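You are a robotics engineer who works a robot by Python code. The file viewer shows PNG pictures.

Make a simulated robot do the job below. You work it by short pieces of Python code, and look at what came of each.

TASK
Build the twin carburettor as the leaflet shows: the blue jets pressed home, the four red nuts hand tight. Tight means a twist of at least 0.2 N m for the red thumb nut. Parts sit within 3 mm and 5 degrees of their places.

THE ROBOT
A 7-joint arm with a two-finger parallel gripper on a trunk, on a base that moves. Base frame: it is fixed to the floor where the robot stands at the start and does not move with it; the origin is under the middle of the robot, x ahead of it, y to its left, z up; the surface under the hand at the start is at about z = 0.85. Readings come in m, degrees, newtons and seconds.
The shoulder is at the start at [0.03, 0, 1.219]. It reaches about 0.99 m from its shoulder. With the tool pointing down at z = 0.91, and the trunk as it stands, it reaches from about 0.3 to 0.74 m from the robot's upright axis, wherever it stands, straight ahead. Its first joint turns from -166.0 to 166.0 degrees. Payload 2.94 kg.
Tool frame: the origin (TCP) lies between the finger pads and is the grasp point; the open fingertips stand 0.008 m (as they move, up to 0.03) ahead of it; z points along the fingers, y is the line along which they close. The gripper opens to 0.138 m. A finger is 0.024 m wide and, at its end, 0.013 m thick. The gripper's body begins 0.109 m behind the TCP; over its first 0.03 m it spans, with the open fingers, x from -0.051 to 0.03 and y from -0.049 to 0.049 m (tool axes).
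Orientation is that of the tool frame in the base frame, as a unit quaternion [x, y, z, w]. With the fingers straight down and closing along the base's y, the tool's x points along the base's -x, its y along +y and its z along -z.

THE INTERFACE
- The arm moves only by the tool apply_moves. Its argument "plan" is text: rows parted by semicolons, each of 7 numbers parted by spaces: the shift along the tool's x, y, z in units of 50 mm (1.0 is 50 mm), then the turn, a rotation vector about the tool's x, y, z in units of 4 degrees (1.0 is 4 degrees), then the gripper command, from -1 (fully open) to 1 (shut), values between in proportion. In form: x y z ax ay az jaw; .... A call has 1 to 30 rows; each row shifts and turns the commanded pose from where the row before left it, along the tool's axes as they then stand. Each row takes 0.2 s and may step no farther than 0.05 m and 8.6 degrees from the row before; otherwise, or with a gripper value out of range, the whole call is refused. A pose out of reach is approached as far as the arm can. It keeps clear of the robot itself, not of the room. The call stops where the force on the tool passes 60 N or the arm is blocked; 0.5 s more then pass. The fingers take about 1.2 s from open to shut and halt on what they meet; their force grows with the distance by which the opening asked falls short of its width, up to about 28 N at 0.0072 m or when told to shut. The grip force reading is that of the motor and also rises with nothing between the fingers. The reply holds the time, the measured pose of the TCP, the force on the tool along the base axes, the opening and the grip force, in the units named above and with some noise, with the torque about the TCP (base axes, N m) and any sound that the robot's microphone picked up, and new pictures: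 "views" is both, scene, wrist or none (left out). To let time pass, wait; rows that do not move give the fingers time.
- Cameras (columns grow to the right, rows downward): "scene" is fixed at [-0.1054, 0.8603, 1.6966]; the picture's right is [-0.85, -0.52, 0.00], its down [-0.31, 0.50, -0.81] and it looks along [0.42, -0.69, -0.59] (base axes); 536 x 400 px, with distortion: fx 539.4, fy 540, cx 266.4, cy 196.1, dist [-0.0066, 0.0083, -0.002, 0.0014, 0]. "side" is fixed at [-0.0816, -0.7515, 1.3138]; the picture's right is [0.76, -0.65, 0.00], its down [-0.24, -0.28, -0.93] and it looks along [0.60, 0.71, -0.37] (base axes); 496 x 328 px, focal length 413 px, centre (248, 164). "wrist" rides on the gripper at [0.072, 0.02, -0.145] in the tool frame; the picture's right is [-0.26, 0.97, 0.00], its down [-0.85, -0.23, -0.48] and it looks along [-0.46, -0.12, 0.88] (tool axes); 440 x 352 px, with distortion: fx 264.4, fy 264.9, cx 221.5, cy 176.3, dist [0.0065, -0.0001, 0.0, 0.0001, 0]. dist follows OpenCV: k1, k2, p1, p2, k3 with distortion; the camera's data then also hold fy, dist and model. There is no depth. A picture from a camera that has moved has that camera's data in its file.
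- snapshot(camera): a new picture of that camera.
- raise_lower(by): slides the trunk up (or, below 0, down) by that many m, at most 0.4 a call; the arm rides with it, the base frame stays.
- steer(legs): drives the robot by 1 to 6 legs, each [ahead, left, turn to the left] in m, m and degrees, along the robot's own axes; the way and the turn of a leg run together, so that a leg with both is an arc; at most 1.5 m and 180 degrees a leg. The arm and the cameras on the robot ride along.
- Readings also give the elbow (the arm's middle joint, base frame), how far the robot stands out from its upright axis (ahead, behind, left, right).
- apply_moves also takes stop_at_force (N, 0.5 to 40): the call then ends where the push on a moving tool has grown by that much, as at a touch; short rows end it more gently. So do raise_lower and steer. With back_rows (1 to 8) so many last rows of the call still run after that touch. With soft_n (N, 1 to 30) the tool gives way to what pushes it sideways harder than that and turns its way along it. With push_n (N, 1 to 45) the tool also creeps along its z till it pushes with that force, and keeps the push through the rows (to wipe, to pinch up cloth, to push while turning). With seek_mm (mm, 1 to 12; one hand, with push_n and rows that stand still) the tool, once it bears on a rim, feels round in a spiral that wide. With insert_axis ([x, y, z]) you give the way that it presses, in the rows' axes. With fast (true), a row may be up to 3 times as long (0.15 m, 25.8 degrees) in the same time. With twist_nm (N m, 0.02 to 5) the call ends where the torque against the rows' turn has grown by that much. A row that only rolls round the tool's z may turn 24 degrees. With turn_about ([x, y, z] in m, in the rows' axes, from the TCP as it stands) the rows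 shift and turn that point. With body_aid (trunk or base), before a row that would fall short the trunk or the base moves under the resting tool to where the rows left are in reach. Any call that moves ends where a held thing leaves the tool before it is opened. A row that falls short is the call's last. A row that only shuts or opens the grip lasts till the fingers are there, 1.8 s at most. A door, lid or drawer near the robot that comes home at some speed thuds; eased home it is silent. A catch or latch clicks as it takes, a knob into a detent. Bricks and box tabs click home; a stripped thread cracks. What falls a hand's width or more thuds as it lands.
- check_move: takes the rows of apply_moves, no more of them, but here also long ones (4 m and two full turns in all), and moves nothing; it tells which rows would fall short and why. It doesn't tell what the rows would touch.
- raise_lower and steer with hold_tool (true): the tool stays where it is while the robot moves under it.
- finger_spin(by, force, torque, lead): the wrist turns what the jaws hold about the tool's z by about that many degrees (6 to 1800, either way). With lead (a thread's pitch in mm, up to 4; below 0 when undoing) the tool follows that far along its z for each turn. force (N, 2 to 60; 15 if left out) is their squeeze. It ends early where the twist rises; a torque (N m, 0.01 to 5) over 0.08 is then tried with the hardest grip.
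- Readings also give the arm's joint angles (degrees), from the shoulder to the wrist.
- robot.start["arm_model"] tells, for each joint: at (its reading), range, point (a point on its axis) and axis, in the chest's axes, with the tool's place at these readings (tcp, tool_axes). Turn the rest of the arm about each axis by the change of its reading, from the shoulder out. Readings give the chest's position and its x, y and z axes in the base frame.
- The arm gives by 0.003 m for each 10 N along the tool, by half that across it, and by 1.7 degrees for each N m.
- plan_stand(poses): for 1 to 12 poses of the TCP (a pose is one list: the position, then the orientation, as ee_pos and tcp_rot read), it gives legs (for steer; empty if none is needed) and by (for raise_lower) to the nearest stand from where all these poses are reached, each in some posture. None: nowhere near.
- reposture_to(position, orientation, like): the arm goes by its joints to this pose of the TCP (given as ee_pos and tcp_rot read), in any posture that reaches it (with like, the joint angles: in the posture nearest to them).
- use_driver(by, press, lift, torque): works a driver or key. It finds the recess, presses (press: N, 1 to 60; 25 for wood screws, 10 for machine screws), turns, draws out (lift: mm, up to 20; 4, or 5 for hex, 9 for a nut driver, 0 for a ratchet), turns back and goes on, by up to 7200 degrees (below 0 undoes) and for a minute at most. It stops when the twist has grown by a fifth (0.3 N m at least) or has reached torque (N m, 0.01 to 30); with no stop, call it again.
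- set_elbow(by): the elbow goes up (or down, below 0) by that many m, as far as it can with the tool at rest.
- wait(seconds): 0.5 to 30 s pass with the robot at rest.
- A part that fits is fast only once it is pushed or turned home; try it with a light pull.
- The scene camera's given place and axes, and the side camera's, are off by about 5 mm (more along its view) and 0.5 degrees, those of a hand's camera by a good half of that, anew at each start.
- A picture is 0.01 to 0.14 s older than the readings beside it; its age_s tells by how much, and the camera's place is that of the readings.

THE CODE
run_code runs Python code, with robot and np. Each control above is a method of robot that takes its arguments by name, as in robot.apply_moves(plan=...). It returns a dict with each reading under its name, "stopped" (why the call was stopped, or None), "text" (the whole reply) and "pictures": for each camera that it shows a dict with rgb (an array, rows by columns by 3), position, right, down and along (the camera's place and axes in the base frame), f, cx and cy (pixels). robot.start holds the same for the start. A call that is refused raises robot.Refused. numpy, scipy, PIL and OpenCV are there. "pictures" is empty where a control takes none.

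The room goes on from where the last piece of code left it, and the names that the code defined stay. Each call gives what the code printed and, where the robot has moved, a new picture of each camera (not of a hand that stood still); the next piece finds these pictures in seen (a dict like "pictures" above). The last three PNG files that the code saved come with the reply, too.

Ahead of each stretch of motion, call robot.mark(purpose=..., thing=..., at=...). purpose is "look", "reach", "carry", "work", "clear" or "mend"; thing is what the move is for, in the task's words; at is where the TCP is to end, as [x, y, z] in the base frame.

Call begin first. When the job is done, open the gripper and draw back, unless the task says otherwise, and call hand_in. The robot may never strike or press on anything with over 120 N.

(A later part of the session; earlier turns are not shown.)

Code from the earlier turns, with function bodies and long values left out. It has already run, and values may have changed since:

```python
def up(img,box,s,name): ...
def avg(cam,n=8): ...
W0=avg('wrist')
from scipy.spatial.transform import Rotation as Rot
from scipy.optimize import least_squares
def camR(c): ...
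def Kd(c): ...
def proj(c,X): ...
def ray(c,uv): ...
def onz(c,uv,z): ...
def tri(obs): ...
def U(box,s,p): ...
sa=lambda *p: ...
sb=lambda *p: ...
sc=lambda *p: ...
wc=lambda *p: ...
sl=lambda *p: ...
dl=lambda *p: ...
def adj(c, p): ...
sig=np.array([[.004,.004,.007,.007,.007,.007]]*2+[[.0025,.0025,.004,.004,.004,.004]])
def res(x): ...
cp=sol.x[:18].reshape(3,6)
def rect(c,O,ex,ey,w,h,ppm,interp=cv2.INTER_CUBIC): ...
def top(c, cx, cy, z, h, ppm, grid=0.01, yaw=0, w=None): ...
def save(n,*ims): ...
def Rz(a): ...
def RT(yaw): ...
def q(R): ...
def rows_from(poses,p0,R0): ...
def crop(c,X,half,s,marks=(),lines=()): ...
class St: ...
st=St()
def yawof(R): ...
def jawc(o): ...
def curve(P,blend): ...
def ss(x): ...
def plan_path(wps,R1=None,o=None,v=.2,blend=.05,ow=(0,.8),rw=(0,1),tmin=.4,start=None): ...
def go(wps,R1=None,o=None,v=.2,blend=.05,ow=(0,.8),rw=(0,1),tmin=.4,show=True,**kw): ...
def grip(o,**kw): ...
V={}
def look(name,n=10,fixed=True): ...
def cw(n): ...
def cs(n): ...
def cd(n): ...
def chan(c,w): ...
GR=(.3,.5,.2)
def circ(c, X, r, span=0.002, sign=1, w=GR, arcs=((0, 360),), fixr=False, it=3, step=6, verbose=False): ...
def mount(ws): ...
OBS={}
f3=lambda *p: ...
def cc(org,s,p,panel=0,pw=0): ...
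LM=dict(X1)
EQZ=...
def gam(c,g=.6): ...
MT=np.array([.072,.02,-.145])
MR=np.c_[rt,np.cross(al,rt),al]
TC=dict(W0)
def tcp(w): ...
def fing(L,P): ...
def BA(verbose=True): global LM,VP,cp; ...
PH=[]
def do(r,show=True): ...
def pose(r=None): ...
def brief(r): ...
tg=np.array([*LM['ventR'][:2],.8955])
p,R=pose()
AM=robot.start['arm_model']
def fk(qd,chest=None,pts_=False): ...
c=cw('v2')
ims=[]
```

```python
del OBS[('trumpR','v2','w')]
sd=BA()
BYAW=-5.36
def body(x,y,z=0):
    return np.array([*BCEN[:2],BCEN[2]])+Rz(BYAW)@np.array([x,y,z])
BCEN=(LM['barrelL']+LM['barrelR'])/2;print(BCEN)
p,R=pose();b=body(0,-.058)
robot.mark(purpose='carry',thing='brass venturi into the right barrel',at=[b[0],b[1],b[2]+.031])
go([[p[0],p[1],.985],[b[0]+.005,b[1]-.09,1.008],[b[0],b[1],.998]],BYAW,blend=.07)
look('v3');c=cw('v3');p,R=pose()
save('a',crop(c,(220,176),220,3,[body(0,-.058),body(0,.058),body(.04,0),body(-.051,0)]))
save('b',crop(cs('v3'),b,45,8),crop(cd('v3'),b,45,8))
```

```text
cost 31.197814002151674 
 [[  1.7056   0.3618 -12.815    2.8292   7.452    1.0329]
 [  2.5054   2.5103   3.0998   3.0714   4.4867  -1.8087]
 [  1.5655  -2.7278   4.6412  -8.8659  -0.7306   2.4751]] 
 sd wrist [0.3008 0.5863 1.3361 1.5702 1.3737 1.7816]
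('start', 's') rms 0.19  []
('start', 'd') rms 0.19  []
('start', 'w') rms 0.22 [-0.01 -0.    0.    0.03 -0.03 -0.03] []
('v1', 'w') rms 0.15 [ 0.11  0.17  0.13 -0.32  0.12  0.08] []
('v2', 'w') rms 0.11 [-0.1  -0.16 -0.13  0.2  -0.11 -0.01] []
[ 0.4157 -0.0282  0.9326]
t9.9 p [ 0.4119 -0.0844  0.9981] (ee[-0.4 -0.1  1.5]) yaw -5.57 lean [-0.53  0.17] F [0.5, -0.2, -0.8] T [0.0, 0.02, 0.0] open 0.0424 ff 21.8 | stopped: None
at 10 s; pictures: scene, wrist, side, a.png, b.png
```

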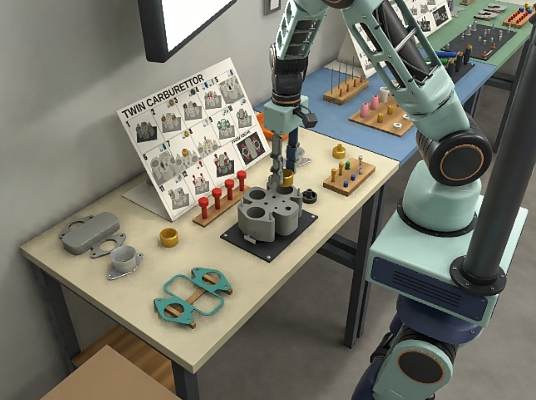

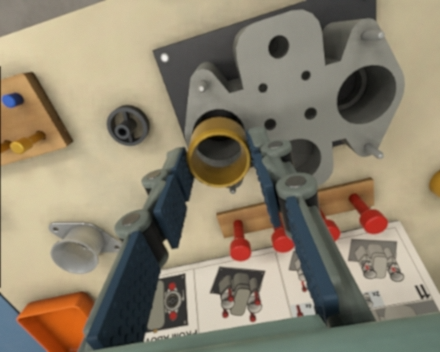

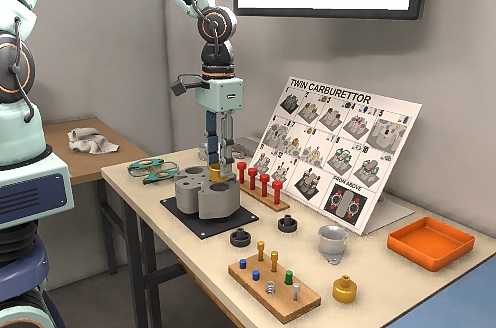

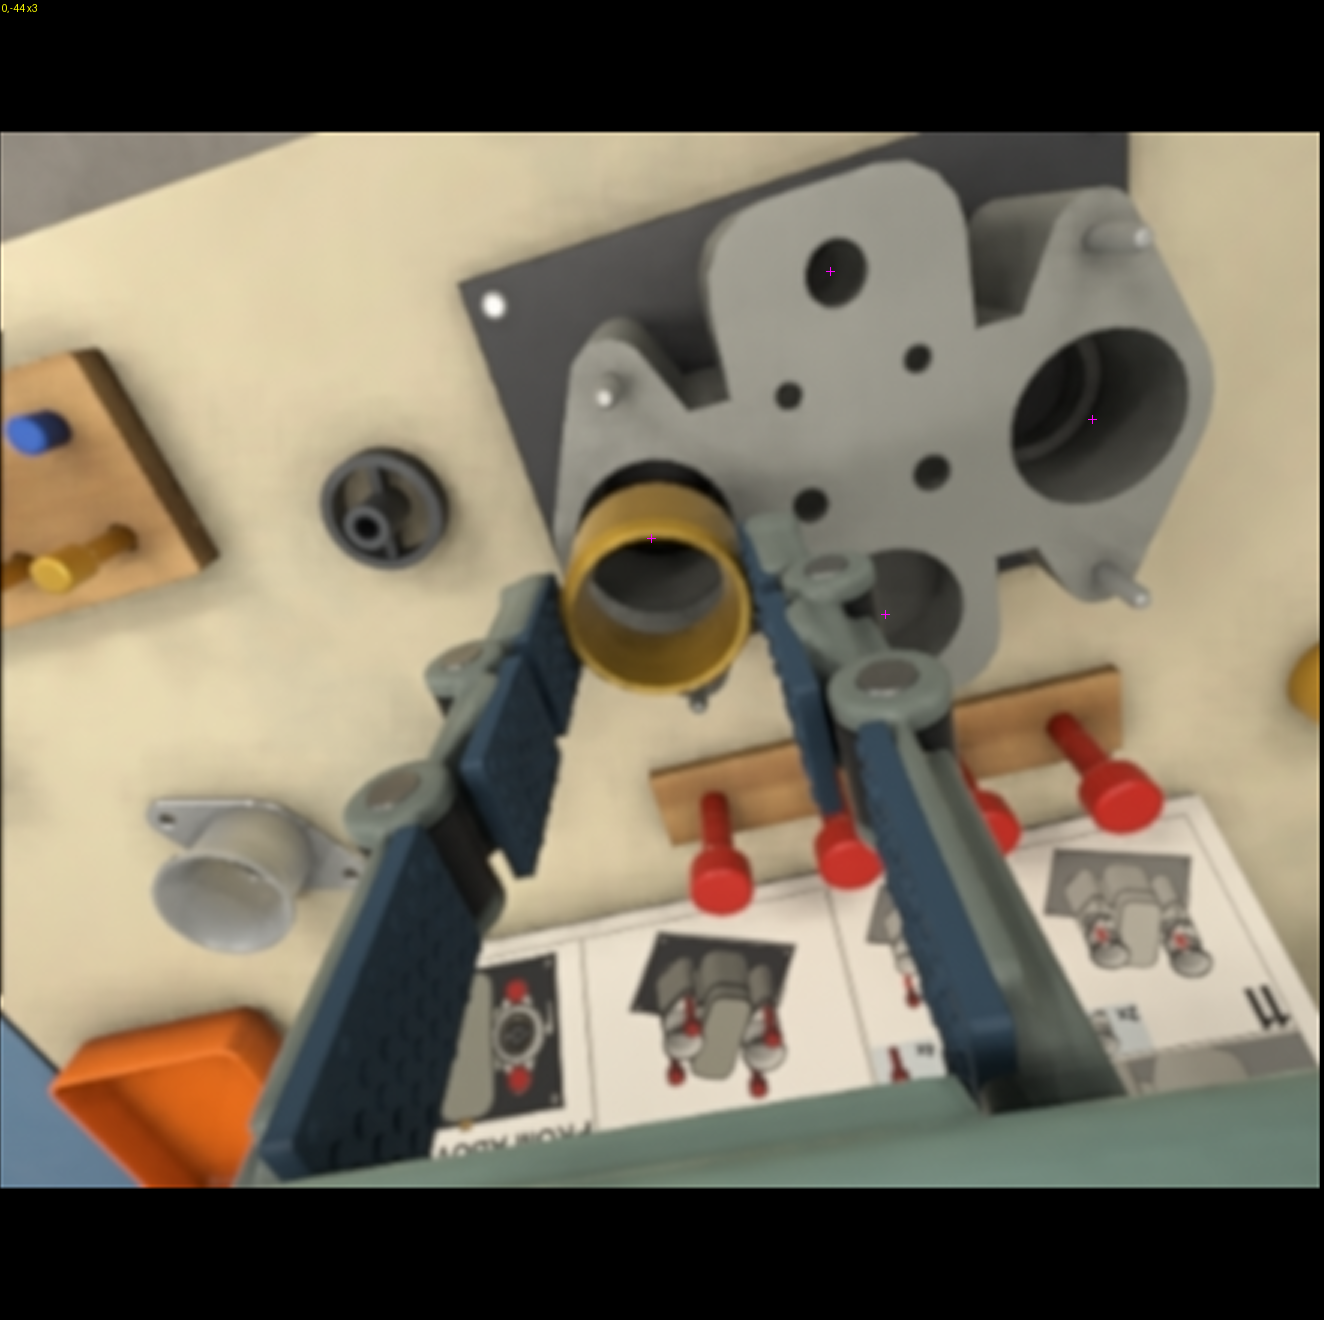

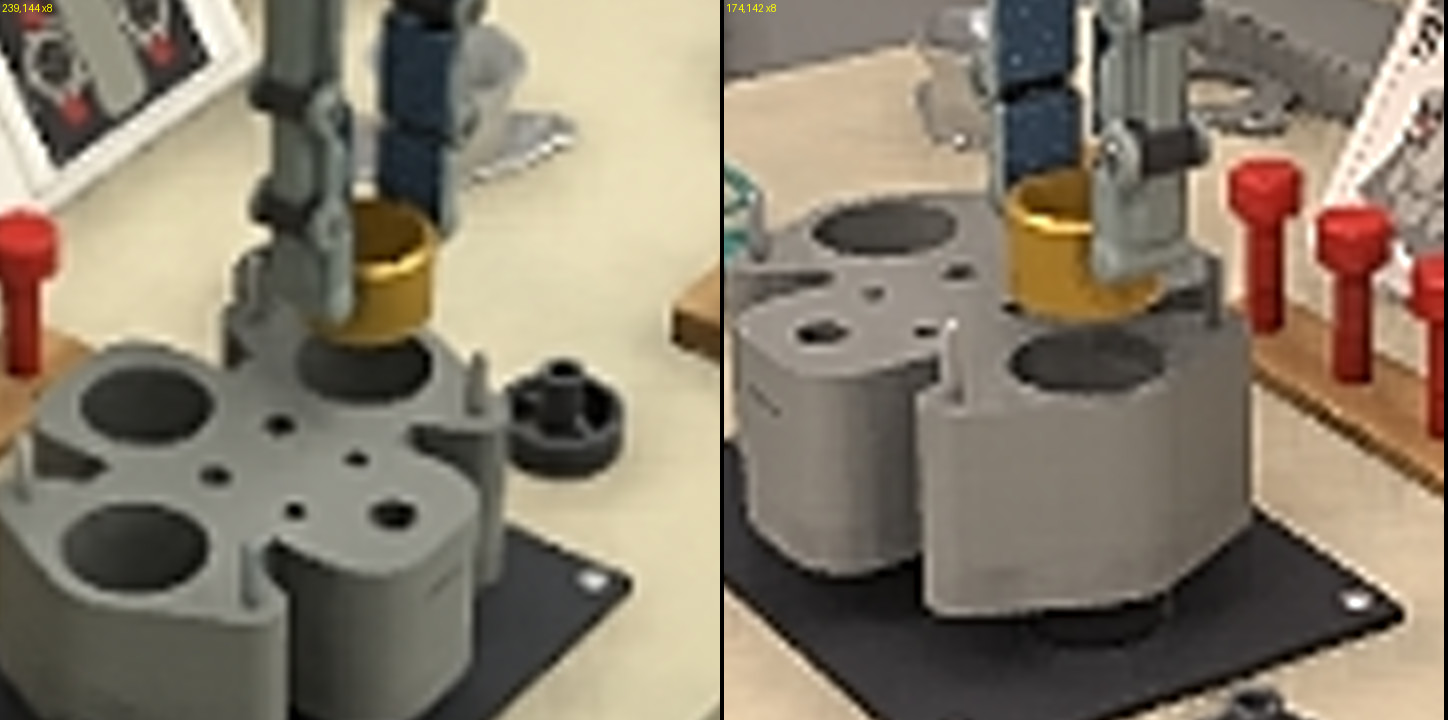

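```python
HOLES={'pump':(-.051,0,.0072),'jetR':(-.0265,-.016,.0034),'jetL':(-.0265,.016,.0034),'tubeR':(.002,-.016,.0045),'tubeL':(.002,.016,.0045),'barrelL':(0,.058,.0215),'barrelR':(0,-.058,.0215),'bowl':(.04,0,.02)}
for k,(x,y,r_) in HOLES.items():
    if k not in LM: LM[k]=body(x,y)
EQZ+=[('pump',k) for k in ('jetR','jetL','tubeR','tubeL')]
def camof(v,t): return {'w':cw,'s':cs,'d':cd}[t](v)
def addh(v,t,ks,sg=.2,span=.0025,arcs=((0,360),),show=False):
    c=camof(v,t);ims=[]
    for k in ks:
        X,r_,E=circ(c,LM[k],HOLES[k][2],span,1,GR,arcs=arcs)
        print(v,t,k,'d %.2f'%(r_*2000),'shift',np.round((X-LM[k])[:2]*1000,2),len(E))
        OBS[(k,v,t)]=(proj(c,X),sg); ims.append(crop(c,X,int(40 if r_>.01 else 16),4 if r_>.01 else 10,[X],[E]))
    return ims
ims=addh('v3','w',['pump','jetR','jetL','tubeR','tubeL','barrelL'],span=.003)
save('a',*ims[:5])
i2=addh('start','s',['barrelL','barrelR','bowl','pump'],.15,.004)+addh('start','d',['barrelL','barrelR','bowl','pump'],.2,.004)
addh('start','s',['jetR','jetL','tubeR','tubeL'],.3,.003)
c=cw('v3')
def blob(c,X,rad,w=GR,sign=1):
    I=chan(c,w)*sign;u=proj(c,X) if len(X)==3 else np.array(X,float)
    yy,xx=np.mgrid[:I.shape[0],:I.shape[1]]
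    for _ in range(4):
        m=np.hypot(xx-u[0],yy-u[1])<rad; v=I[m]; t=(v.max()+v.min())/2; ww=np.clip(v-t,0,None)
        u=np.array([xx[m]@ww,yy[m]@ww])/ww.sum()
    return u
for k,v,t,rad in [('screw_nearR','v3','w',7),('screw_nearR','start','w',4),('screw_nearL','start','w',4),('screw_farR','start','w',4),('screw_nearR','start','s',3),('screw_nearL','start','s',3),('screw_nearR','start','d',3),('screw_farR','start','d',3)]:
    c=camof(v,t);u=blob(c,LM[k],rad);print(k,v,t,u-proj(c,LM[k]));OBS[(k,v,t)]=(u,.25)
c=cw('v3')
X,r_,E=circ(c,onz(c,f3(366,527),LM['auxN'][2]),.0037,.002,1,verbose=True);OBS[('auxN','v3','w')]=(proj(c,X),.25);i3=[crop(c,X,16,10,[X],[E])]
X,r_,E=circ(c,onz(c,f3(167,819),LM['trumpRh1'][2]),.0037,.003,1,verbose=True);OBS[('trumpRh1','v3','w')]=(proj(c,X),.4);i3+=[crop(c,X,16,10,[X],[E])]
OBS[('tube1','v3','w')]=(np.array(f3(52,573)),.4)
save('b',ims[5],*i2[:2],*i3)
sd=BA()
for k in HOLES: print(k,LM[k],sd[k])
```

```text
v3 w pump d 14.24 shift [0.73 0.38] 60
v3 w jetR d 6.44 shift [0.1  1.17] 60
v3 w jetL d 6.38 shift [0.05 1.16] 60
v3 w tubeR d 9.11 shift [0.69 1.21] 60
v3 w tubeL d 9.24 shift [0.64 1.2 ] 60
v3 w barrelL d 43.23 shift [0.53 0.8 ] 60
start s barrelL d 43.23 shift [ 0.02 -0.1 ] 60
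start s barrelR d 43.37 shift [-0.05  0.88] 60
start s bowl d 40.65 shift [-0.41  1.2 ] 60
start s pump d 13.48 shift [-0.11 -0.25] 60
start d barrelL d 43.69 shift [-0.25  0.34] 60
start d barrelR d 43.31 shift [-0.16  0.75] 60
start d bowl d 40.02 shift [-0.85  0.76] 60
start d pump d 14.14 shift [-0.64 -0.15] 60
start s jetR d 6.21 shift [-0.37  0.39] 60
start s jetL d 5.35 shift [-0.54 -0.02] 60
start s tubeR d 8.80 shift [-0.12  0.09] 60
start s tubeL d 8.65 shift [0.25 0.47] 60
screw_nearR v3 w [0.4959 0.9689]
screw_nearR start w [-0.0485  0.2535]
screw_nearL start w [-0.0242 -0.0211]
screw_farR start w [-0.0426  0.3449]
screw_nearR start s [ 1.2268 -2.3338]
screw_nearL start s [ 0.3007 -0.0177]
screw_nearR start d [-0.2581  0.3193]
screw_farR start d [ 0.0552 -0.1619]
circ [ 0.3895 -0.1831  0.8784] d 7.90 n 60 rms 0.07
circ [ 0.4813 -0.3532  0.8527] d 5.58 n 60 rms 0.28
cost 52.74880459517448 
 [[ -0.5675   2.1492 -13.9822   3.8805   8.291    3.0961]
 [  1.9894   3.2053   3.6724   3.928    5.5429  -1.0838]
 [  1.4422  -2.6917   4.4223  -8.9486  -0.141    3.8271]] 
 sd wrist [0.2441 0.5569 1.3292 1.1062 1.0257 1.1179]
('start', 's') rms 0.35  [('screw_nearR', [-1.0, 2.0])]
('start', 'd') rms 0.20  []
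('start', 'w') rms 0.21 [ 0.    0.01  0.01 -0.05  0.04 -0.01] []
('v1', 'w') rms 0.15 [ 0.09  0.18  0.13 -0.33  0.09  0.08] []
('v2', 'w') rms 0.10 [-0.06 -0.15 -0.12  0.19 -0.08  0.  ] []
('v3', 'w') rms 0.06 [-0.03 -0.03 -0.02  0.1  -0.06  0.01] []
pump [ 0.3656 -0.022   0.9323] [0.0006 0.0004 0.0015]
jetR [ 0.388  -0.0403  0.9323] [0.0006 0.0003 0.0015]
jetL [ 0.391  -0.0084  0.9323] [0.0006 0.0004 0.0015]
tubeR [ 0.417  -0.043   0.9323] [0.0006 0.0003 0.0015]
tubeL [ 0.4201 -0.011   0.9323] [0.0006 0.0004 0.0015]
barrelL [0.422  0.031  0.9323] [0.0006 0.0005 0.0015]
barrelR [ 0.4111 -0.0848  0.9322] [0.0007 0.0006 0.0015]
bowl [ 0.4566 -0.0311  0.9323] [0.0007 0.0006 0.0015]
at 10 s; pictures: a.png, b.png
```

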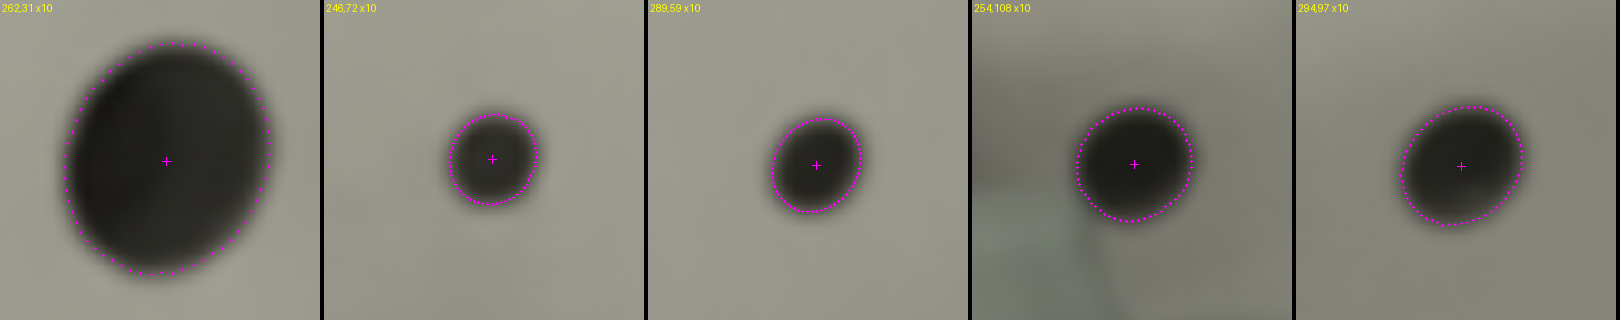

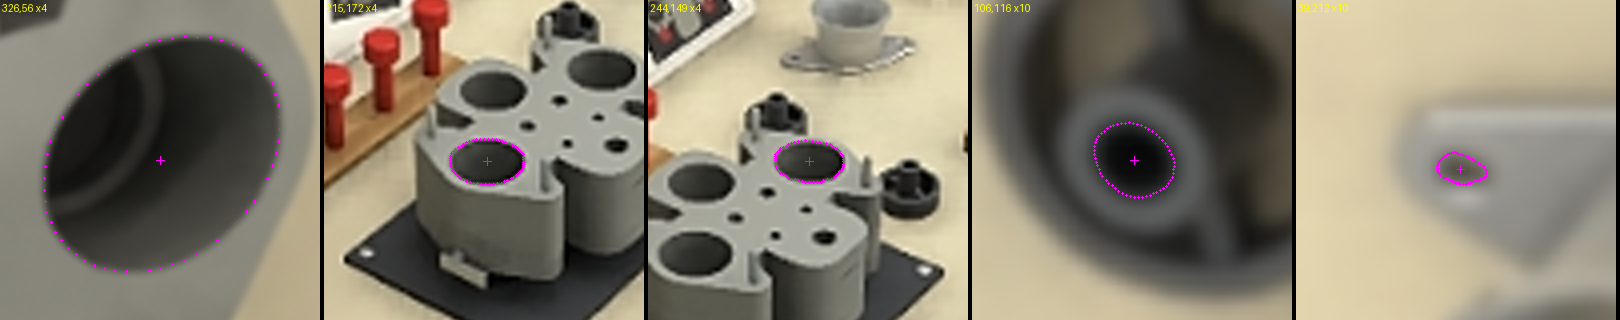

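```python
OBS[('screw_nearR','start','s')]=(np.array(sa(618,637)),.4)
sd=BA(False)
def ct(v):
    c=dict(TC);c['rgb']=V[v]['w']['rgb'];return adj(c,cp[2])
def updbody():
    global BCEN,BYAW,HL
    A=np.array([LM[k] for k in ('barrelL','tubeL','jetL')]);B=np.array([LM[k] for k in ('barrelR','tubeR','jetR')])
    d=(A-B)[0]*3+(A-B)[1]+(A-B)[2]; e=LM['bowl']-LM['pump']
    BYAW=np.degrees(np.arctan2(-d[0],d[1])); BCEN=(A[0]+B[0])/2
    print('body',BCEN,BYAW,np.degrees(np.arctan2(e[1],e[0])))
    for k in HOLES: print(k,np.round(Rz(-BYAW)@(LM[k]-BCEN)*1000,2),end='; ')
    print()
updbody()
c=ct('v3');ims=[]
YB=(1,0,-1)
X,r_,E=circ(c,[.002,0,.017],.021,.002,-1,YB,arcs=((110,250),),verbose=True);ims.append(crop(c,X,45,8,[X],[E]))
X2,r2,E2=circ(c,[.002,0,.0428],.0205,.002,-1,YB,arcs=((-55,55),),verbose=True);
X3,r3,E3=circ(c,X,.0195,.0012,1,(1,1,0),verbose=True);ims.append(crop(c,X,45,8,[X2,X3],[E2,E3]))
save('a',*ims)
c=cw('v3');X,r_,E=circ(c,LM['barrelR'],.02162,.002,1,arcs=((130,230),),fixr=True,verbose=True);print(LM['barrelR'])
```

```text
body [ 0.4164 -0.027   0.9325] -5.384395852632781 -5.717524529185705
pump [-51.09   0.11   0.07]; jetR [-27.11 -15.95   0.07]; jetL [-27.15  16.05   0.11]; tubeR [  1.97 -15.89   0.1 ]; tubeL [ 1.99 16.15  0.07]; barrelL [ 0.   58.18  0.04]; barrelR [ -0.   -58.18  -0.04]; bowl [40.28 -0.42 -0.  ]; 
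circ [0.0004 0.0002 0.017 ] d 40.66 n 24 rms 0.12
circ [0.0009 0.0001 0.0428] d 42.88 n 19 rms 0.10
circ [ 0.0002 -0.      0.017 ] d 35.97 n 56 rms 0.19
circ [ 0.4112 -0.0847  0.9325] d 43.24 n 17 rms 0.05
[ 0.411  -0.085   0.9325]
at 10 s; pictures: a.png
```

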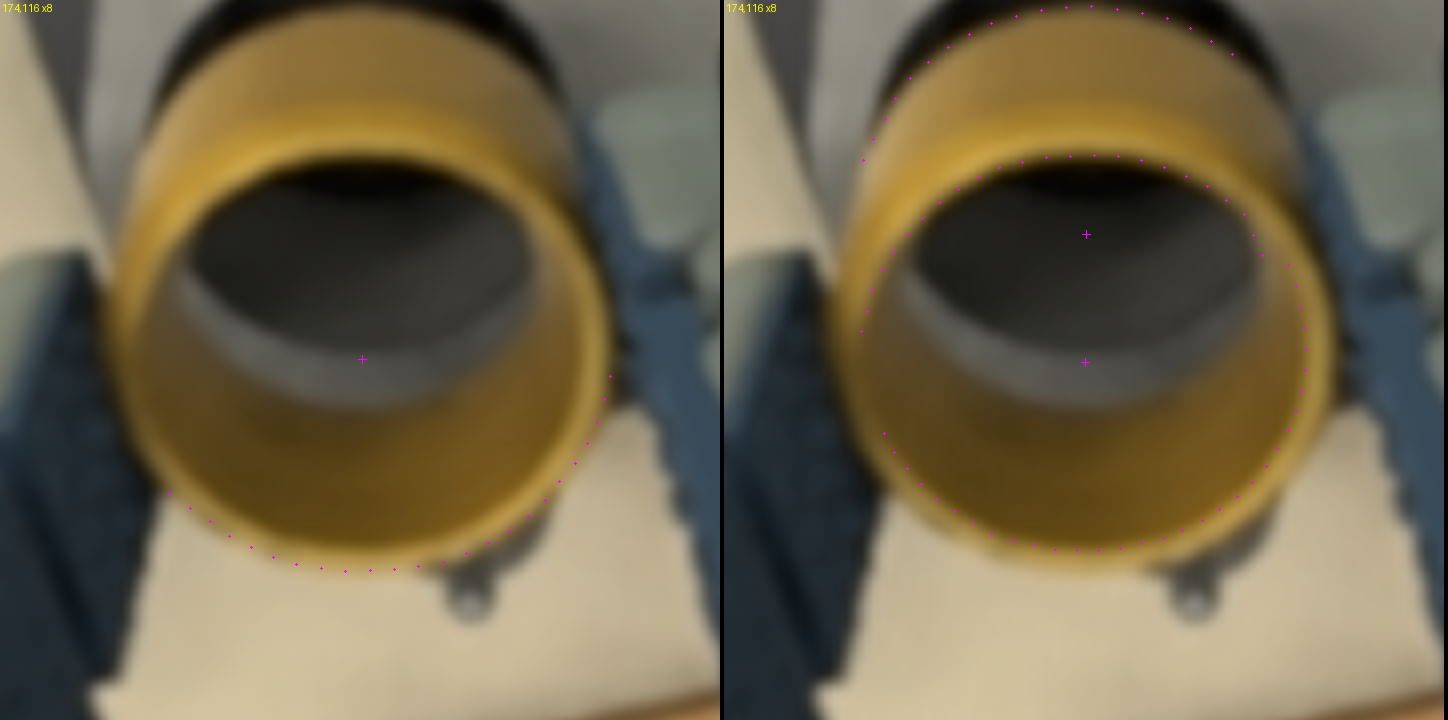

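```python
# follow the commanded pose too
cP,cR=np.array([.2402,-.2473,1.2403]),RT(0)
b3=np.array([.4157,-.0282,0])+Rz(-5.36)@np.array([0,-.058,0]);b3[2]=.998
for (m,mR),(t,tR),(e,eR) in [(pose(robot.start),(np.array([.497,-.45,.965]),RT(-25)),pose(st.log[0])),(pose(st.log[0]),(np.array([.5019,-.4514,.8955]),RT(-25)),pose(st.log[1])),(pose(st.log[2]),(b3,RT(-5.36)),pose(st.log[3]))]:
    cP=cP+cR@mR.T@(t-m);cR=cR@mR.T@tR
    print('err',(e-cP)*1000,np.degrees(Rot.from_matrix(eR@cR.T).as_rotvec()),'vs target',(e-t)*1000)
st.cP,st.cR=cP,cR
def go(wps,R1=None,o=None,v=.2,blend=.05,ow=(0,.8),rw=(0,1),tmin=.4,show=True,rel=False,pre=(),post=(),**kw):
    # rel: waypoints are for the measured TCP (the present error is carried along)
    off=st.cP-pose()[0] if rel else 0
    wps=[np.array(w,float)+off for w in wps]
    poses,p0,R0,o1=plan_path(wps,R1,o,v,blend,ow,rw,tmin,start=(st.cP,st.cR))
    poses=[(p0,R0,jawc(x)) for x in pre]+poses+[(poses[-1][0],poses[-1][1],jawc(x)) for x in post]
    assert len(poses)<=30,len(poses)
    r=robot.apply_moves(plan=rows_from(poses,p0,R0),**kw); st.jaw=post[-1] if len(post) else o1
    r=do(r,show)
    if r['stopped'] or 'push_n' in kw or 'soft_n' in kw: st.cP,st.cR=pose()[0],poses[-1][1]
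    else: st.cP,st.cR=poses[-1][:2]
    if show: print('   meas-cmd',np.round((pose()[0]-st.cP)*1000,1),np.round(np.degrees(Rot.from_matrix(pose()[1]@st.cR.T).as_rotvec()),2))
    return r
def tipw(t): p,R=pose(); return p+R@np.array(t)
held=np.array([.001,0,.0428])
b=LM['barrelR'];tg=b+[0,0,.005]-RT(BYAW)@held
go([tg],BYAW,v=.05)
print('bottom - hole',(tipw(held)-b)*1000)
look('v4');addh('v4','w',['pump','jetR','jetL','tubeL','barrelL'],span=.002)
c=cw('v4');p,R=pose()
save('a',crop(c,b,60,6),crop(cd('v4'),b,36,10))
```

```text
err [-0.7272 -0.6063  0.6584] [0.0278 0.2204 0.2812] vs target [-0.2225  0.0079  0.6584]
err [ 0.6835 -1.6777 -1.2985] [-0.0267 -0.297   0.2394] vs target [ 1.6734 -1.1312 -1.936 ]
err [ 0.0737 -0.3144 -1.6919] [0.1448 0.2088 0.0201] vs target [1.5976 1.5956 0.0825]
t10.8 p [ 0.4115 -0.0856  0.9808] (ee[ 1.5 -0.8 -1.5]) yaw -5.15 lean [0.15 0.08] F [-0.3, -0.7, 0.1] T [-0.01, 0.01, -0.01] open 0.0424 ff 22.0 | stopped: None
   meas-cmd [-0.5 -0.5  0.6] [ 0.08 -0.15  0.24]
bottom - hole [-0.3733 -0.4431  5.5659]
v4 w pump d 14.53 shift [-1.12  0.39] 60
v4 w jetR d 6.61 shift [-0.96  0.22] 60
v4 w jetL d 6.60 shift [-0.8  0.5] 60
v4 w tubeL d 9.35 shift [-0.57  0.42] 60
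v4 w barrelL d 43.88 shift [-0.42  0.95] 60
at 11 s; pictures: scene, wrist, side, a.png
```

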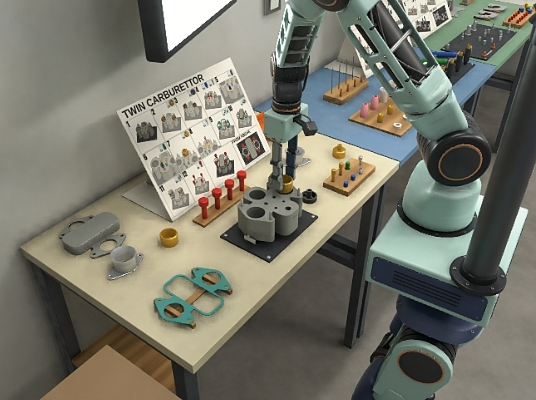

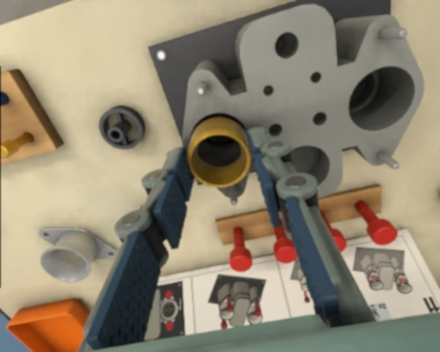

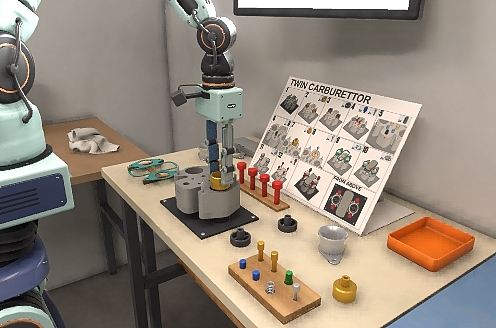

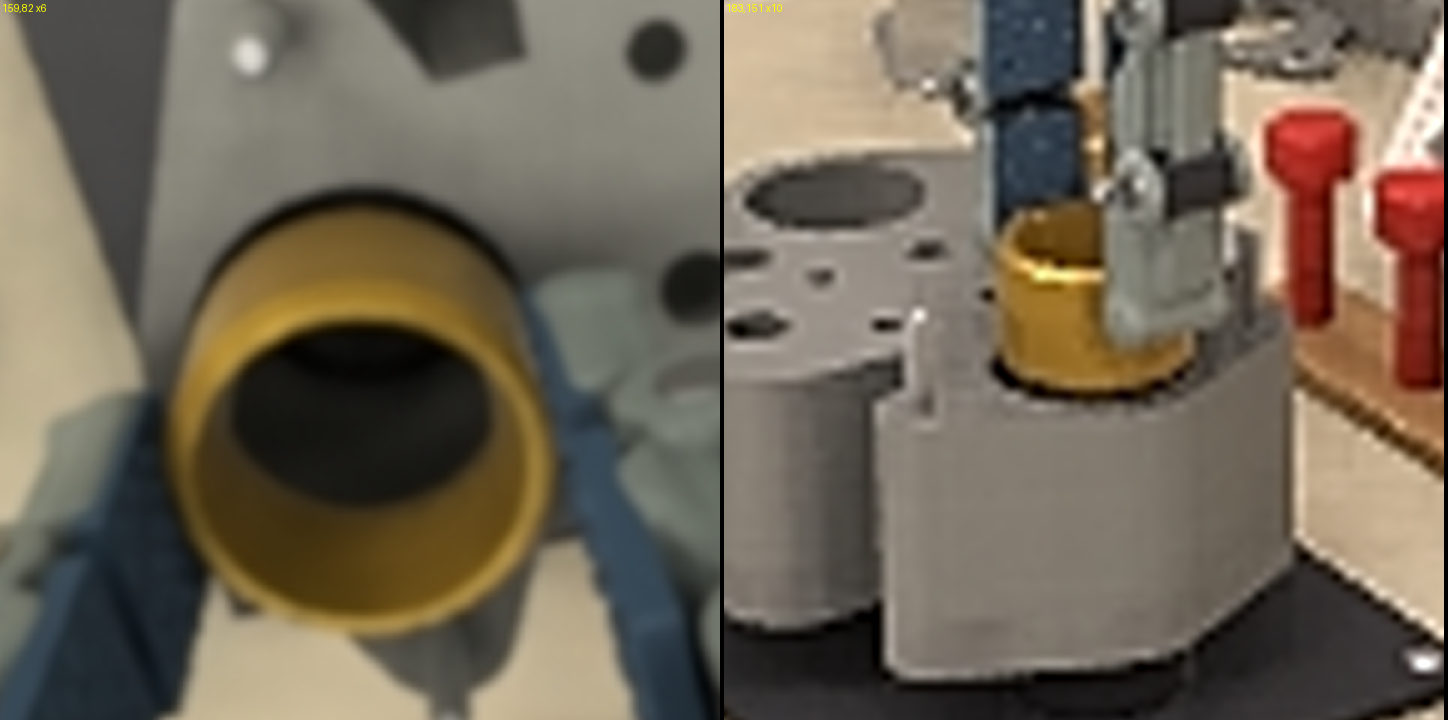

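```python
def fuse(r):
    pe,Re=np.array(r['ee_pos']),Rot.from_quat(r['tcp_rot']).as_matrix()
    if 'cp' not in r: return pe,Re
    return (pe+r['cp'])/2,Rot.from_matrix([Re,r['cR']]).mean().as_matrix()
def pose(r=None): return fuse(r or st.r)
def setcam(w,p,R):
    w['p'],w['R']=p,R; w['position']=p+R@MT; w['right'],w['down'],w['along']=(R@MR).T
rs=dict(robot.start);rs['cp'],rs['cR']=tcp(W0)
for v,l in [('start',rs),('v1',st.log[0]),('v2',st.log[2]),('v3',st.log[3]),('v4',st.log[4])]: setcam(V[v]['w'],*fuse(l))
def look(name,n=10,fixed=True):
    w=avg('wrist',n); setcam(w,*pose()); w['open']=st.r['opening']
    V[name]={'w':w}
    if fixed: V[name]['s']=avg('scene',3);V[name]['d']=avg('side',3)
    st.view=name
    return V[name]
HOLES={'pump':(-.051,0,.0072),'jetR':(-.027,-.016,.0033),'jetL':(-.027,.016,.0033),'tubeR':(.002,-.016,.0046),'tubeL':(.002,.016,.0046),'barrelL':(0,.058,.0216),'barrelR':(0,-.058,.0216),'bowl':(.04,0,.0202)}
LM['_B']=BCEN.copy();LM['_y']=np.array([np.radians(BYAW)*.1,0,0])
def bodyc(L,P):
    R=Rz(np.degrees(L['_y'][0]*10))
    return np.r_[np.ravel([(L[k]-L['_B']-R@[x,y,0])/(.00007 if k!='bowl' else .0003) for k,(x,y,_) in HOLES.items()]),L['_y'][1:]/.001]
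EXTRA=[fing,bodyc]
VS=np.array([.0006]*3+[.0018]*3)
import inspect
def BA(verbose=True):
    global cp,LM,VP,BCEN,BYAW
    ln=sorted({k[0] for k in OBS}|{k for k in LM if k[0]=='_'}); wv=sorted({k[1] for k in OBS if k[2]=='w'})
    groups={}
    for (l,v,c),(uv,sg) in OBS.items(): groups.setdefault((v,c),[]).append((ln.index(l),uv,sg))
    G={k:(np.array([g[0] for g in v]),np.array([g[1] for g in v]),np.array([g[2] for g in v])) for k,v in groups.items()}
    for l in ln:
        if l not in LM:
            k=[k for k in OBS if k[0]==l][0]; LM[l]=onz(V[k[1]][k[2]],OBS[k][0],.88)
    def unpack(x): return x[:18].reshape(3,6),x[18:18+6*len(wv)].reshape(-1,6),x[18+6*len(wv):].reshape(-1,3)
    def res(x,split=False):
        P,Q,X=unpack(x);r=[];d={}
        for (v,c),(ii,uv,sg) in G.items():
            cam=adj(adj(V[v][c],Q[wv.index(v)]),P[2]) if c=='w' else adj(V[v][c],P['sd'.index(c)])
            e=proj(cam,X[ii])-uv; d[(v,c)]=(ii,e)
            r.append((e/sg[:,None]).ravel())
        L=dict(zip(ln,X))
        r.append([(L[a][2]-L[b][2])/.0003 for a,b in EQZ if a in L and b in L])
        for f in EXTRA: r.append(np.ravel(f(L,P)))
        r+=[(P/sig).ravel(),(Q/VS).ravel()]
        return d if split else np.concatenate(r)
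    s=least_squares(res,np.r_[cp.ravel(),np.ravel([VP.get(v,np.zeros(6)) for v in wv]),np.array([LM[l] for l in ln]).ravel()],loss='soft_l1',f_scale=2,x_scale=.001,max_nfev=12)
    cp,Q,X=unpack(s.x); LM.update(zip(ln,X)); VP.update(zip(wv,Q))
    BCEN=LM['_B'].copy();BYAW=np.degrees(LM['_y'][0]*10)
    cov=np.linalg.pinv(s.jac.T@s.jac); sd=np.sqrt(np.diag(cov))
    if verbose:
        print('cost %.1f'%s.cost,'wrist',cp[2]*1000,'sd',sd[12:18]*1000,'body',BCEN,BYAW,LM['_z'])
        for k,(ii,e) in res(s.x,True).items():
            print(k,'rms %.2f'%np.sqrt((e**2).mean()),np.round(VP[k[0]]*1000,2) if k[1]=='w' else '',[(ln[i],np.round(x,1).tolist()) for i,x in zip(ii,e) if np.abs(x).max()>.8])
    return dict(zip(ln,sd[18+6*len(wv):].reshape(-1,3)))
def cw(n): return adj(adj(V[n]['w'],VP.get(n,np.zeros(6))),cp[2])
def vpose(n): return tcp(adj(V[n]['w'],VP.get(n,np.zeros(6))))
for k in list(OBS):
    if k[1] in('v3','v4') and k[0] in HOLES: OBS[k]=(OBS[k][0],.12)
for v in('v4',):
    c=cw(v);OBS[('screw_nearR',v,'w')]=(blob(c,LM['screw_nearR'],7),.25)
    X,r_,E=circ(c,LM['auxN'],.0039,.0025,1,verbose=True);OBS[('auxN',v,'w')]=(proj(c,X),.2)
    X,r_,E=circ(c,LM['barrelR'],.02162,.0012,1,arcs=((135,225),),fixr=True,verbose=True)
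sd=BA()
p,R=vpose('v4');print(p,pose()[0])
c=ct('v4')
X,r_,E=circ(c,[.001,0,.017],.0205,.002,-1,YB,arcs=((110,250),),verbose=True)
X2,r2,E2=circ(c,[.001,0,.0428],.021,.002,-1,YB,arcs=((-55,55),),fixr=True,verbose=True);
print('bottom - hole',(p+R@X2-LM['barrelR'])*1000)
```

```text
circ [ 0.3887 -0.1838  0.8782] d 7.94 n 60 rms 0.07
circ [ 0.4106 -0.0854  0.9325] d 43.24 n 15 rms 0.10
cost 29.8 wrist [ 1.3846 -2.2948  4.9261 -5.7451  0.2002  0.9651] sd [0.3663 0.6408 1.3048 2.5168 1.7867 1.5509] body [ 0.4156 -0.0274  0.9333] -5.328082933402727 [0.0076 0.0277 0.03  ]
('start', 's') rms 0.18  []
('start', 'd') rms 0.18  []
('start', 'w') rms 0.22 [ 0.04  0.36 -0.   -1.65  0.89 -0.51] []
('v1', 'w') rms 0.09 [ 0.31  0.05  0.13 -0.18  0.03  0.63] []
('v2', 'w') rms 0.04 [-0.29 -0.28 -0.22  0.29 -0.73  0.31] []
('v3', 'w') rms 0.05 [-0.46 -0.12 -0.11  0.23  0.24  0.15] []
('v4', 'w') rms 0.03 [ 0.24 -0.03  0.17  0.07 -0.74 -0.73] []
[ 0.4123 -0.0859  0.9799] [ 0.4122 -0.086   0.9801]
circ [0.001  0.0003 0.017 ] d 41.64 n 24 rms 0.10
circ [0.0014 0.0001 0.0428] d 42.00 n 19 rms 0.12
bottom - hole [ 0.8024 -0.5045  3.8195]
at 11 s; pictures: none, as the robot has not moved
```

```python
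def rel(ds,**kw):
    return go([st.cP+np.array(d) for d in ds],**kw)
r=rel([[-.0008,.0005,-.002],[-.0008,.0005,-.0155]],v=.025,blend=.002,stop_at_force=6)
look('v5');c=cw('v5')
save('a',crop(c,LM['barrelR'],60,6),crop(cd('v5'),LM['barrelR'],36,10))
```

```text
t12.2 p [ 0.4109 -0.0847  0.9643] (ee[-0.5  0.1  0.9]) yaw -5.32 lean [ 0.02 -0.02] F [0.5, 0.1, -1.3] T [0.0, 0.0, -0.01] open 0.0424 ff 21.8 | stopped: None
   meas-cmd [-0.2 -0.1 -0.4] [-0.02 -0.02  0.06]
at 12 s; pictures: scene, wrist, side, a.png
```

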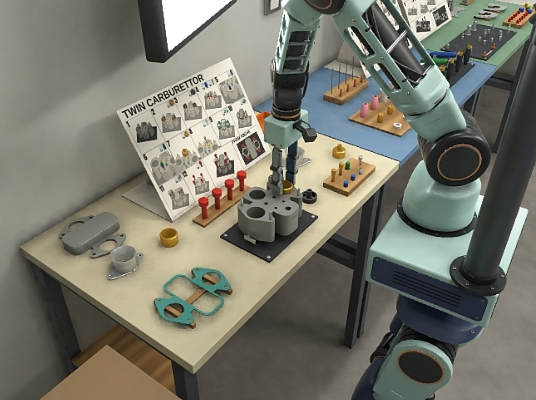

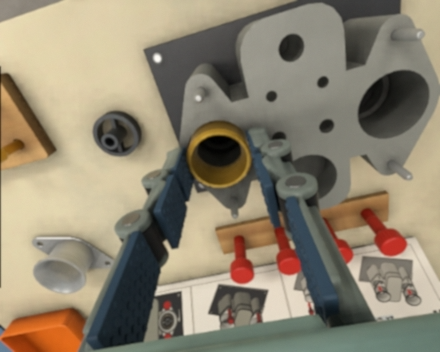

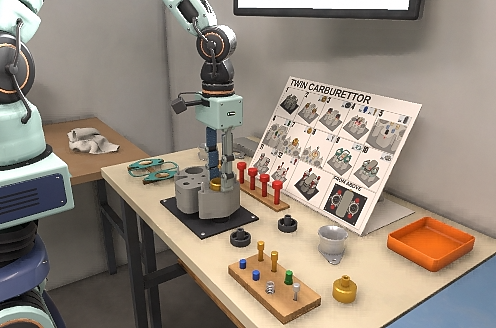

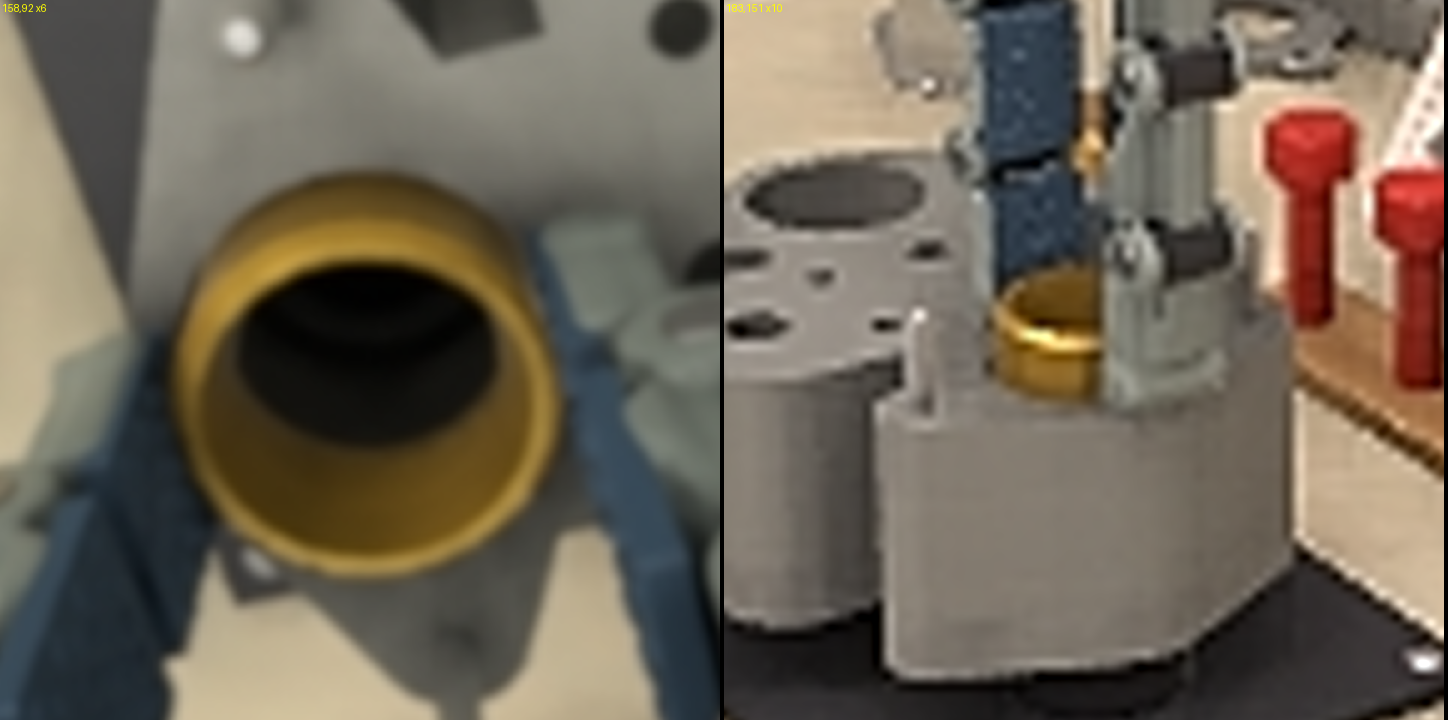

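```python
addh('v5','w',['pump','jetR','jetL','tubeL','barrelL'],.12,span=.002)
robot.mark(purpose='clear',thing='brass venturi (right)',at=list(st.cP))
grip(.06)
look('v6');c=cw('v6')
save('a',crop(gam(c),LM['barrelR'],50,7),crop(gam(c),LM['barrelL'],50,7))
sd=BA(False);print(LM['ventL'],sd['ventL'])
```

```text
v5 w pump d 14.38 shift [-0.78  0.55] 60
v5 w jetR d 6.52 shift [-0.85  0.63] 60
v5 w jetL d 6.52 shift [-0.89  0.58] 60
v5 w tubeL d 9.28 shift [-0.96  0.56] 60
v5 w barrelL d 43.23 shift [-0.98  0.42] 60
t13.0 p [ 0.4109 -0.0847  0.9643] (ee[-0.5  0.1  0.8]) yaw -5.32 lean [ 0.03 -0.02] F [-0.2, 0.6, -0.1] T [0.01, 0.01, 0.02] open 0.0597 ff 0.1 | stopped: None
   > mean force: [-0.27, 0.03, 0.11]
[0.5923 0.1461 0.8771] [0.0014 0.0012 0.0016]
at 13 s; pictures: scene, wrist, side, a.png
```

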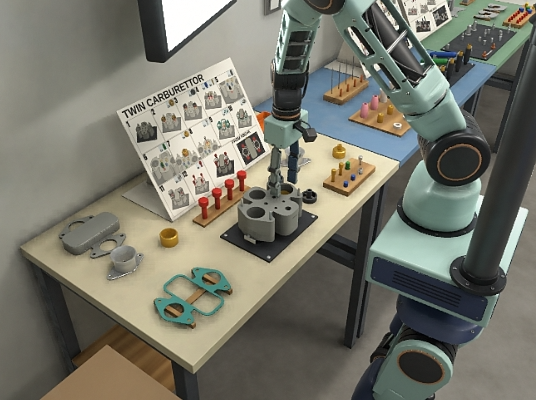

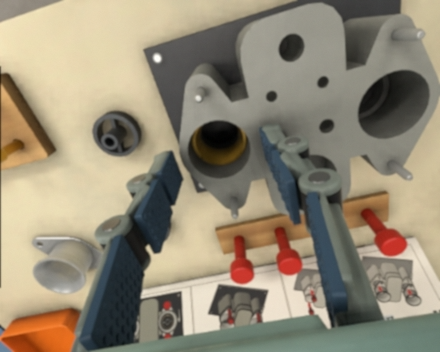

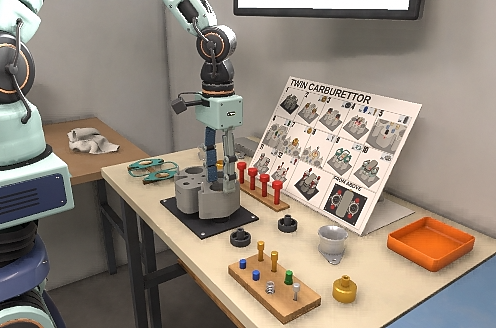

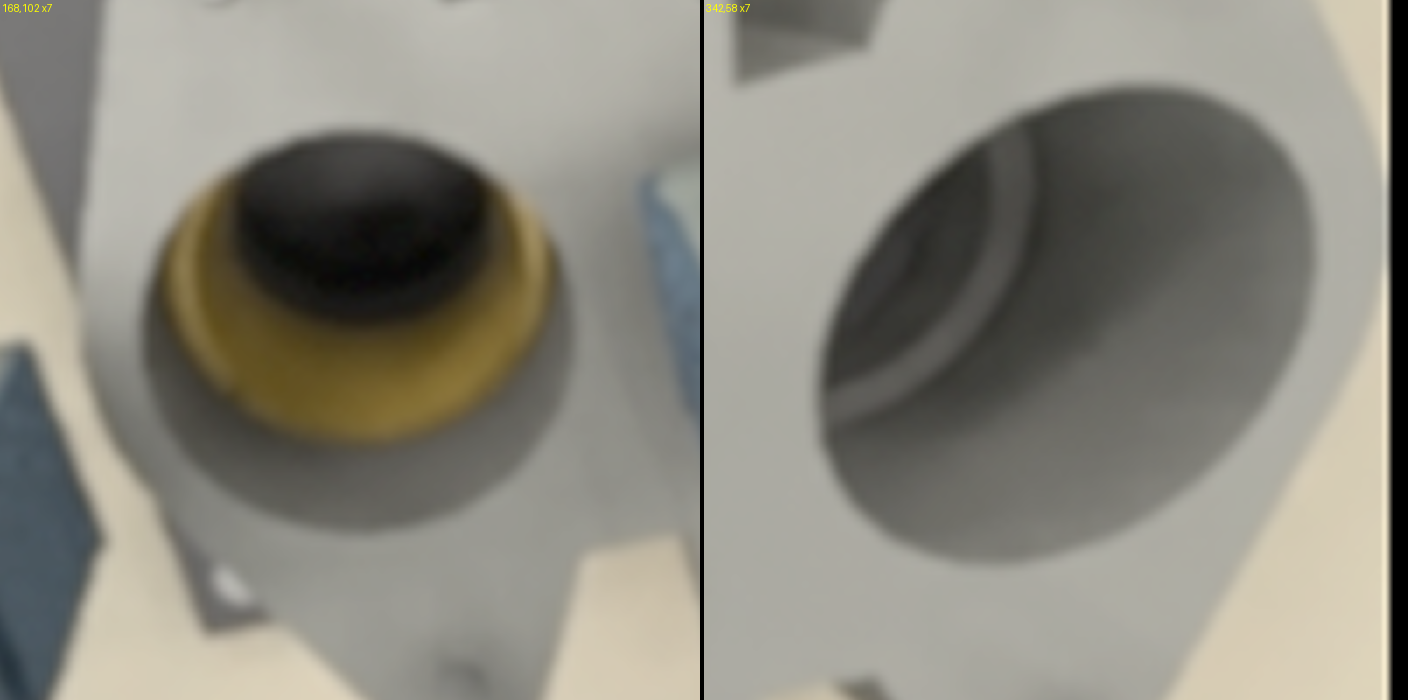

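```python
VP['v6']=VP['v5'];setcam(V['v6']['w'],V['v5']['w']['p'],V['v5']['w']['R'])
def ring(X,r,a0=0,a1=360,n=60):
    a=np.radians(np.linspace(a0,a1,n));return np.array(X)+r*np.c_[np.cos(a),np.sin(a),0*a]
c=gam(cw('v6'))
save('a',crop(c,LM['barrelR'],50,7,lines=[ring(LM['barrelR']-[0,0,d],.0205,-60,60) for d in(.015,.02,.025)]),crop(c,LM['barrelL'],50,7,lines=[ring(LM['barrelL']-[0,0,d],.0215,-20,110) for d in(.04,.045,.05)]))
ims=[]
for v,t in[('v3','w'),('v5','w'),('start','d')]:
    c=camof(v,t)
    for sx,sy in[(-1,1),(1,1)] if t=='w' else [(-1,-1)]:
        ims.append(crop(c,body(sx*.042,sy*.058,.01),20,8,[body(sx*.042,sy*.058,z) for z in(0,.01,.02,.025)]))
save('b',*ims)
```

```text
at 13 s; pictures: a.png, b.png
```

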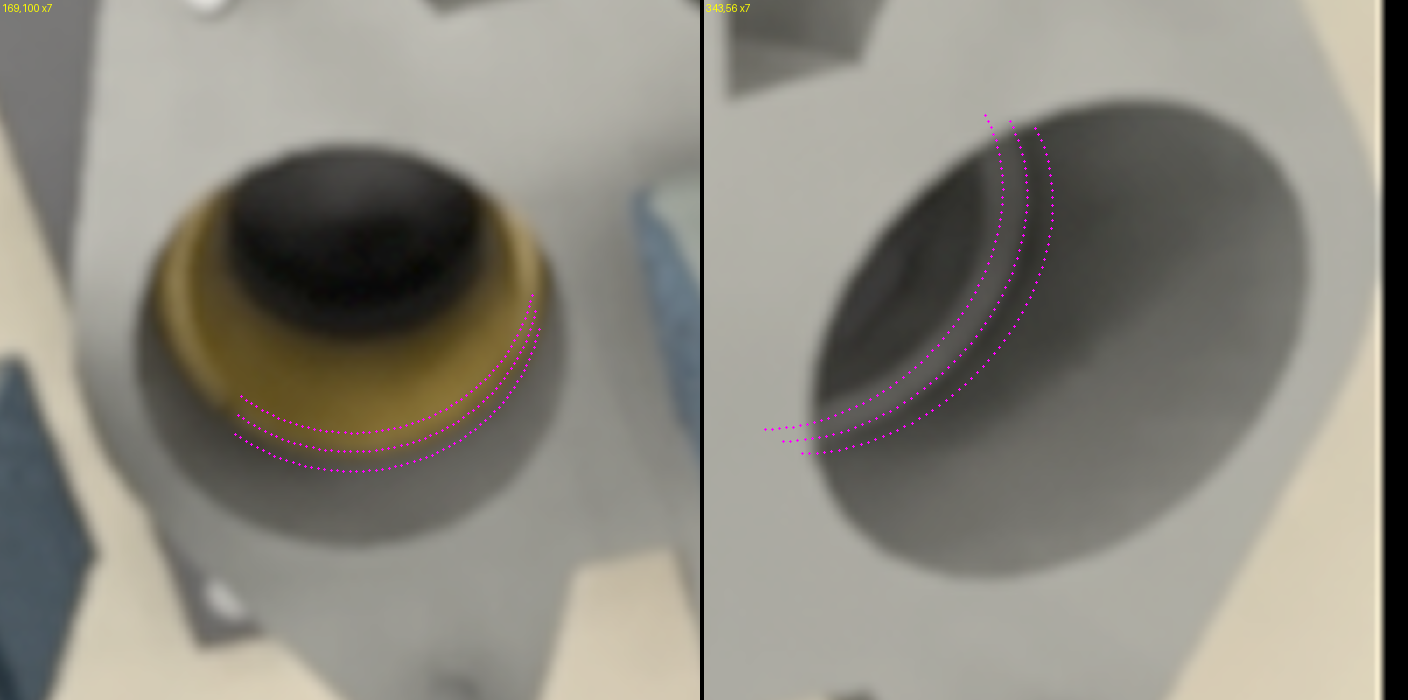

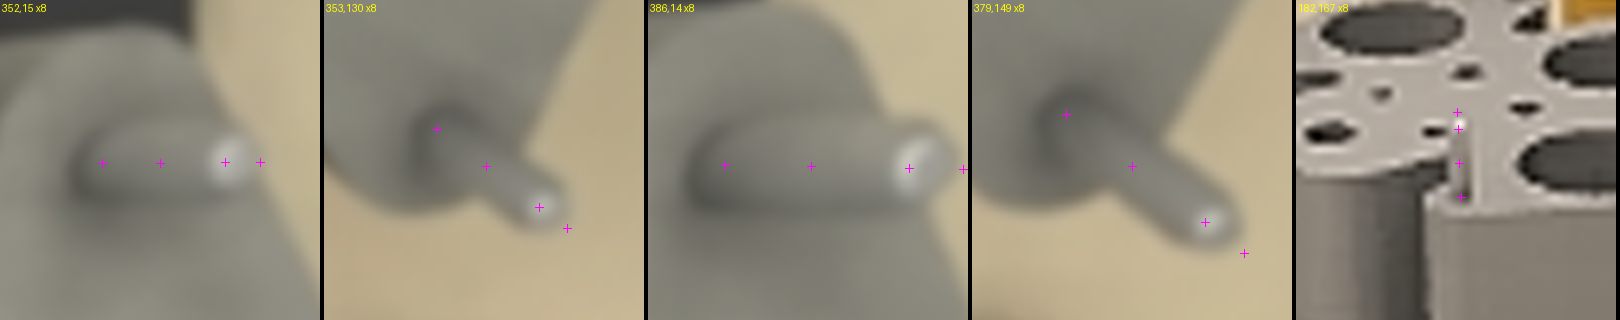

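```python
t=LM['ventL'];p=st.cP
robot.mark(purpose='reach',thing='brass venturi (left)',at=[t[0],t[1],.8955])
go([[p[0],p[1],1.012],[.49,.11,.995],[t[0],t[1],.935]],8,blend=.06)
look('v7');c=cw('v7')
X,r_,E=circ(c,t,.0205,.003,-1,YB,arcs=((-80,80),),verbose=True)
X2,r_,E2=circ(c,t-[0,0,.0255],.021,.003,-1,YB,arcs=((125,235),),fixr=True,verbose=True)
save('a',crop(c,t,50,7,[t,X],[E,E2]))
```

```text
t16.1 p [0.591  0.1461 0.9357] (ee[-0.2 -0.3  0.3]) yaw 7.79 lean [-0.06  0.15] F [-0.1, 0.0, -0.1] T [-0.04, 0.01, -0.01] open 0.0597 ff 0.0 | stopped: None
   meas-cmd [-1.3 -0.1  0.7] [ 0.15  0.06 -0.21]
circ [0.591  0.1474 0.8771] d 42.31 n 27 rms 0.12
circ [0.592  0.1472 0.8516] d 42.00 n 19 rms 0.27
at 16 s; pictures: scene, wrist, side, a.png
```

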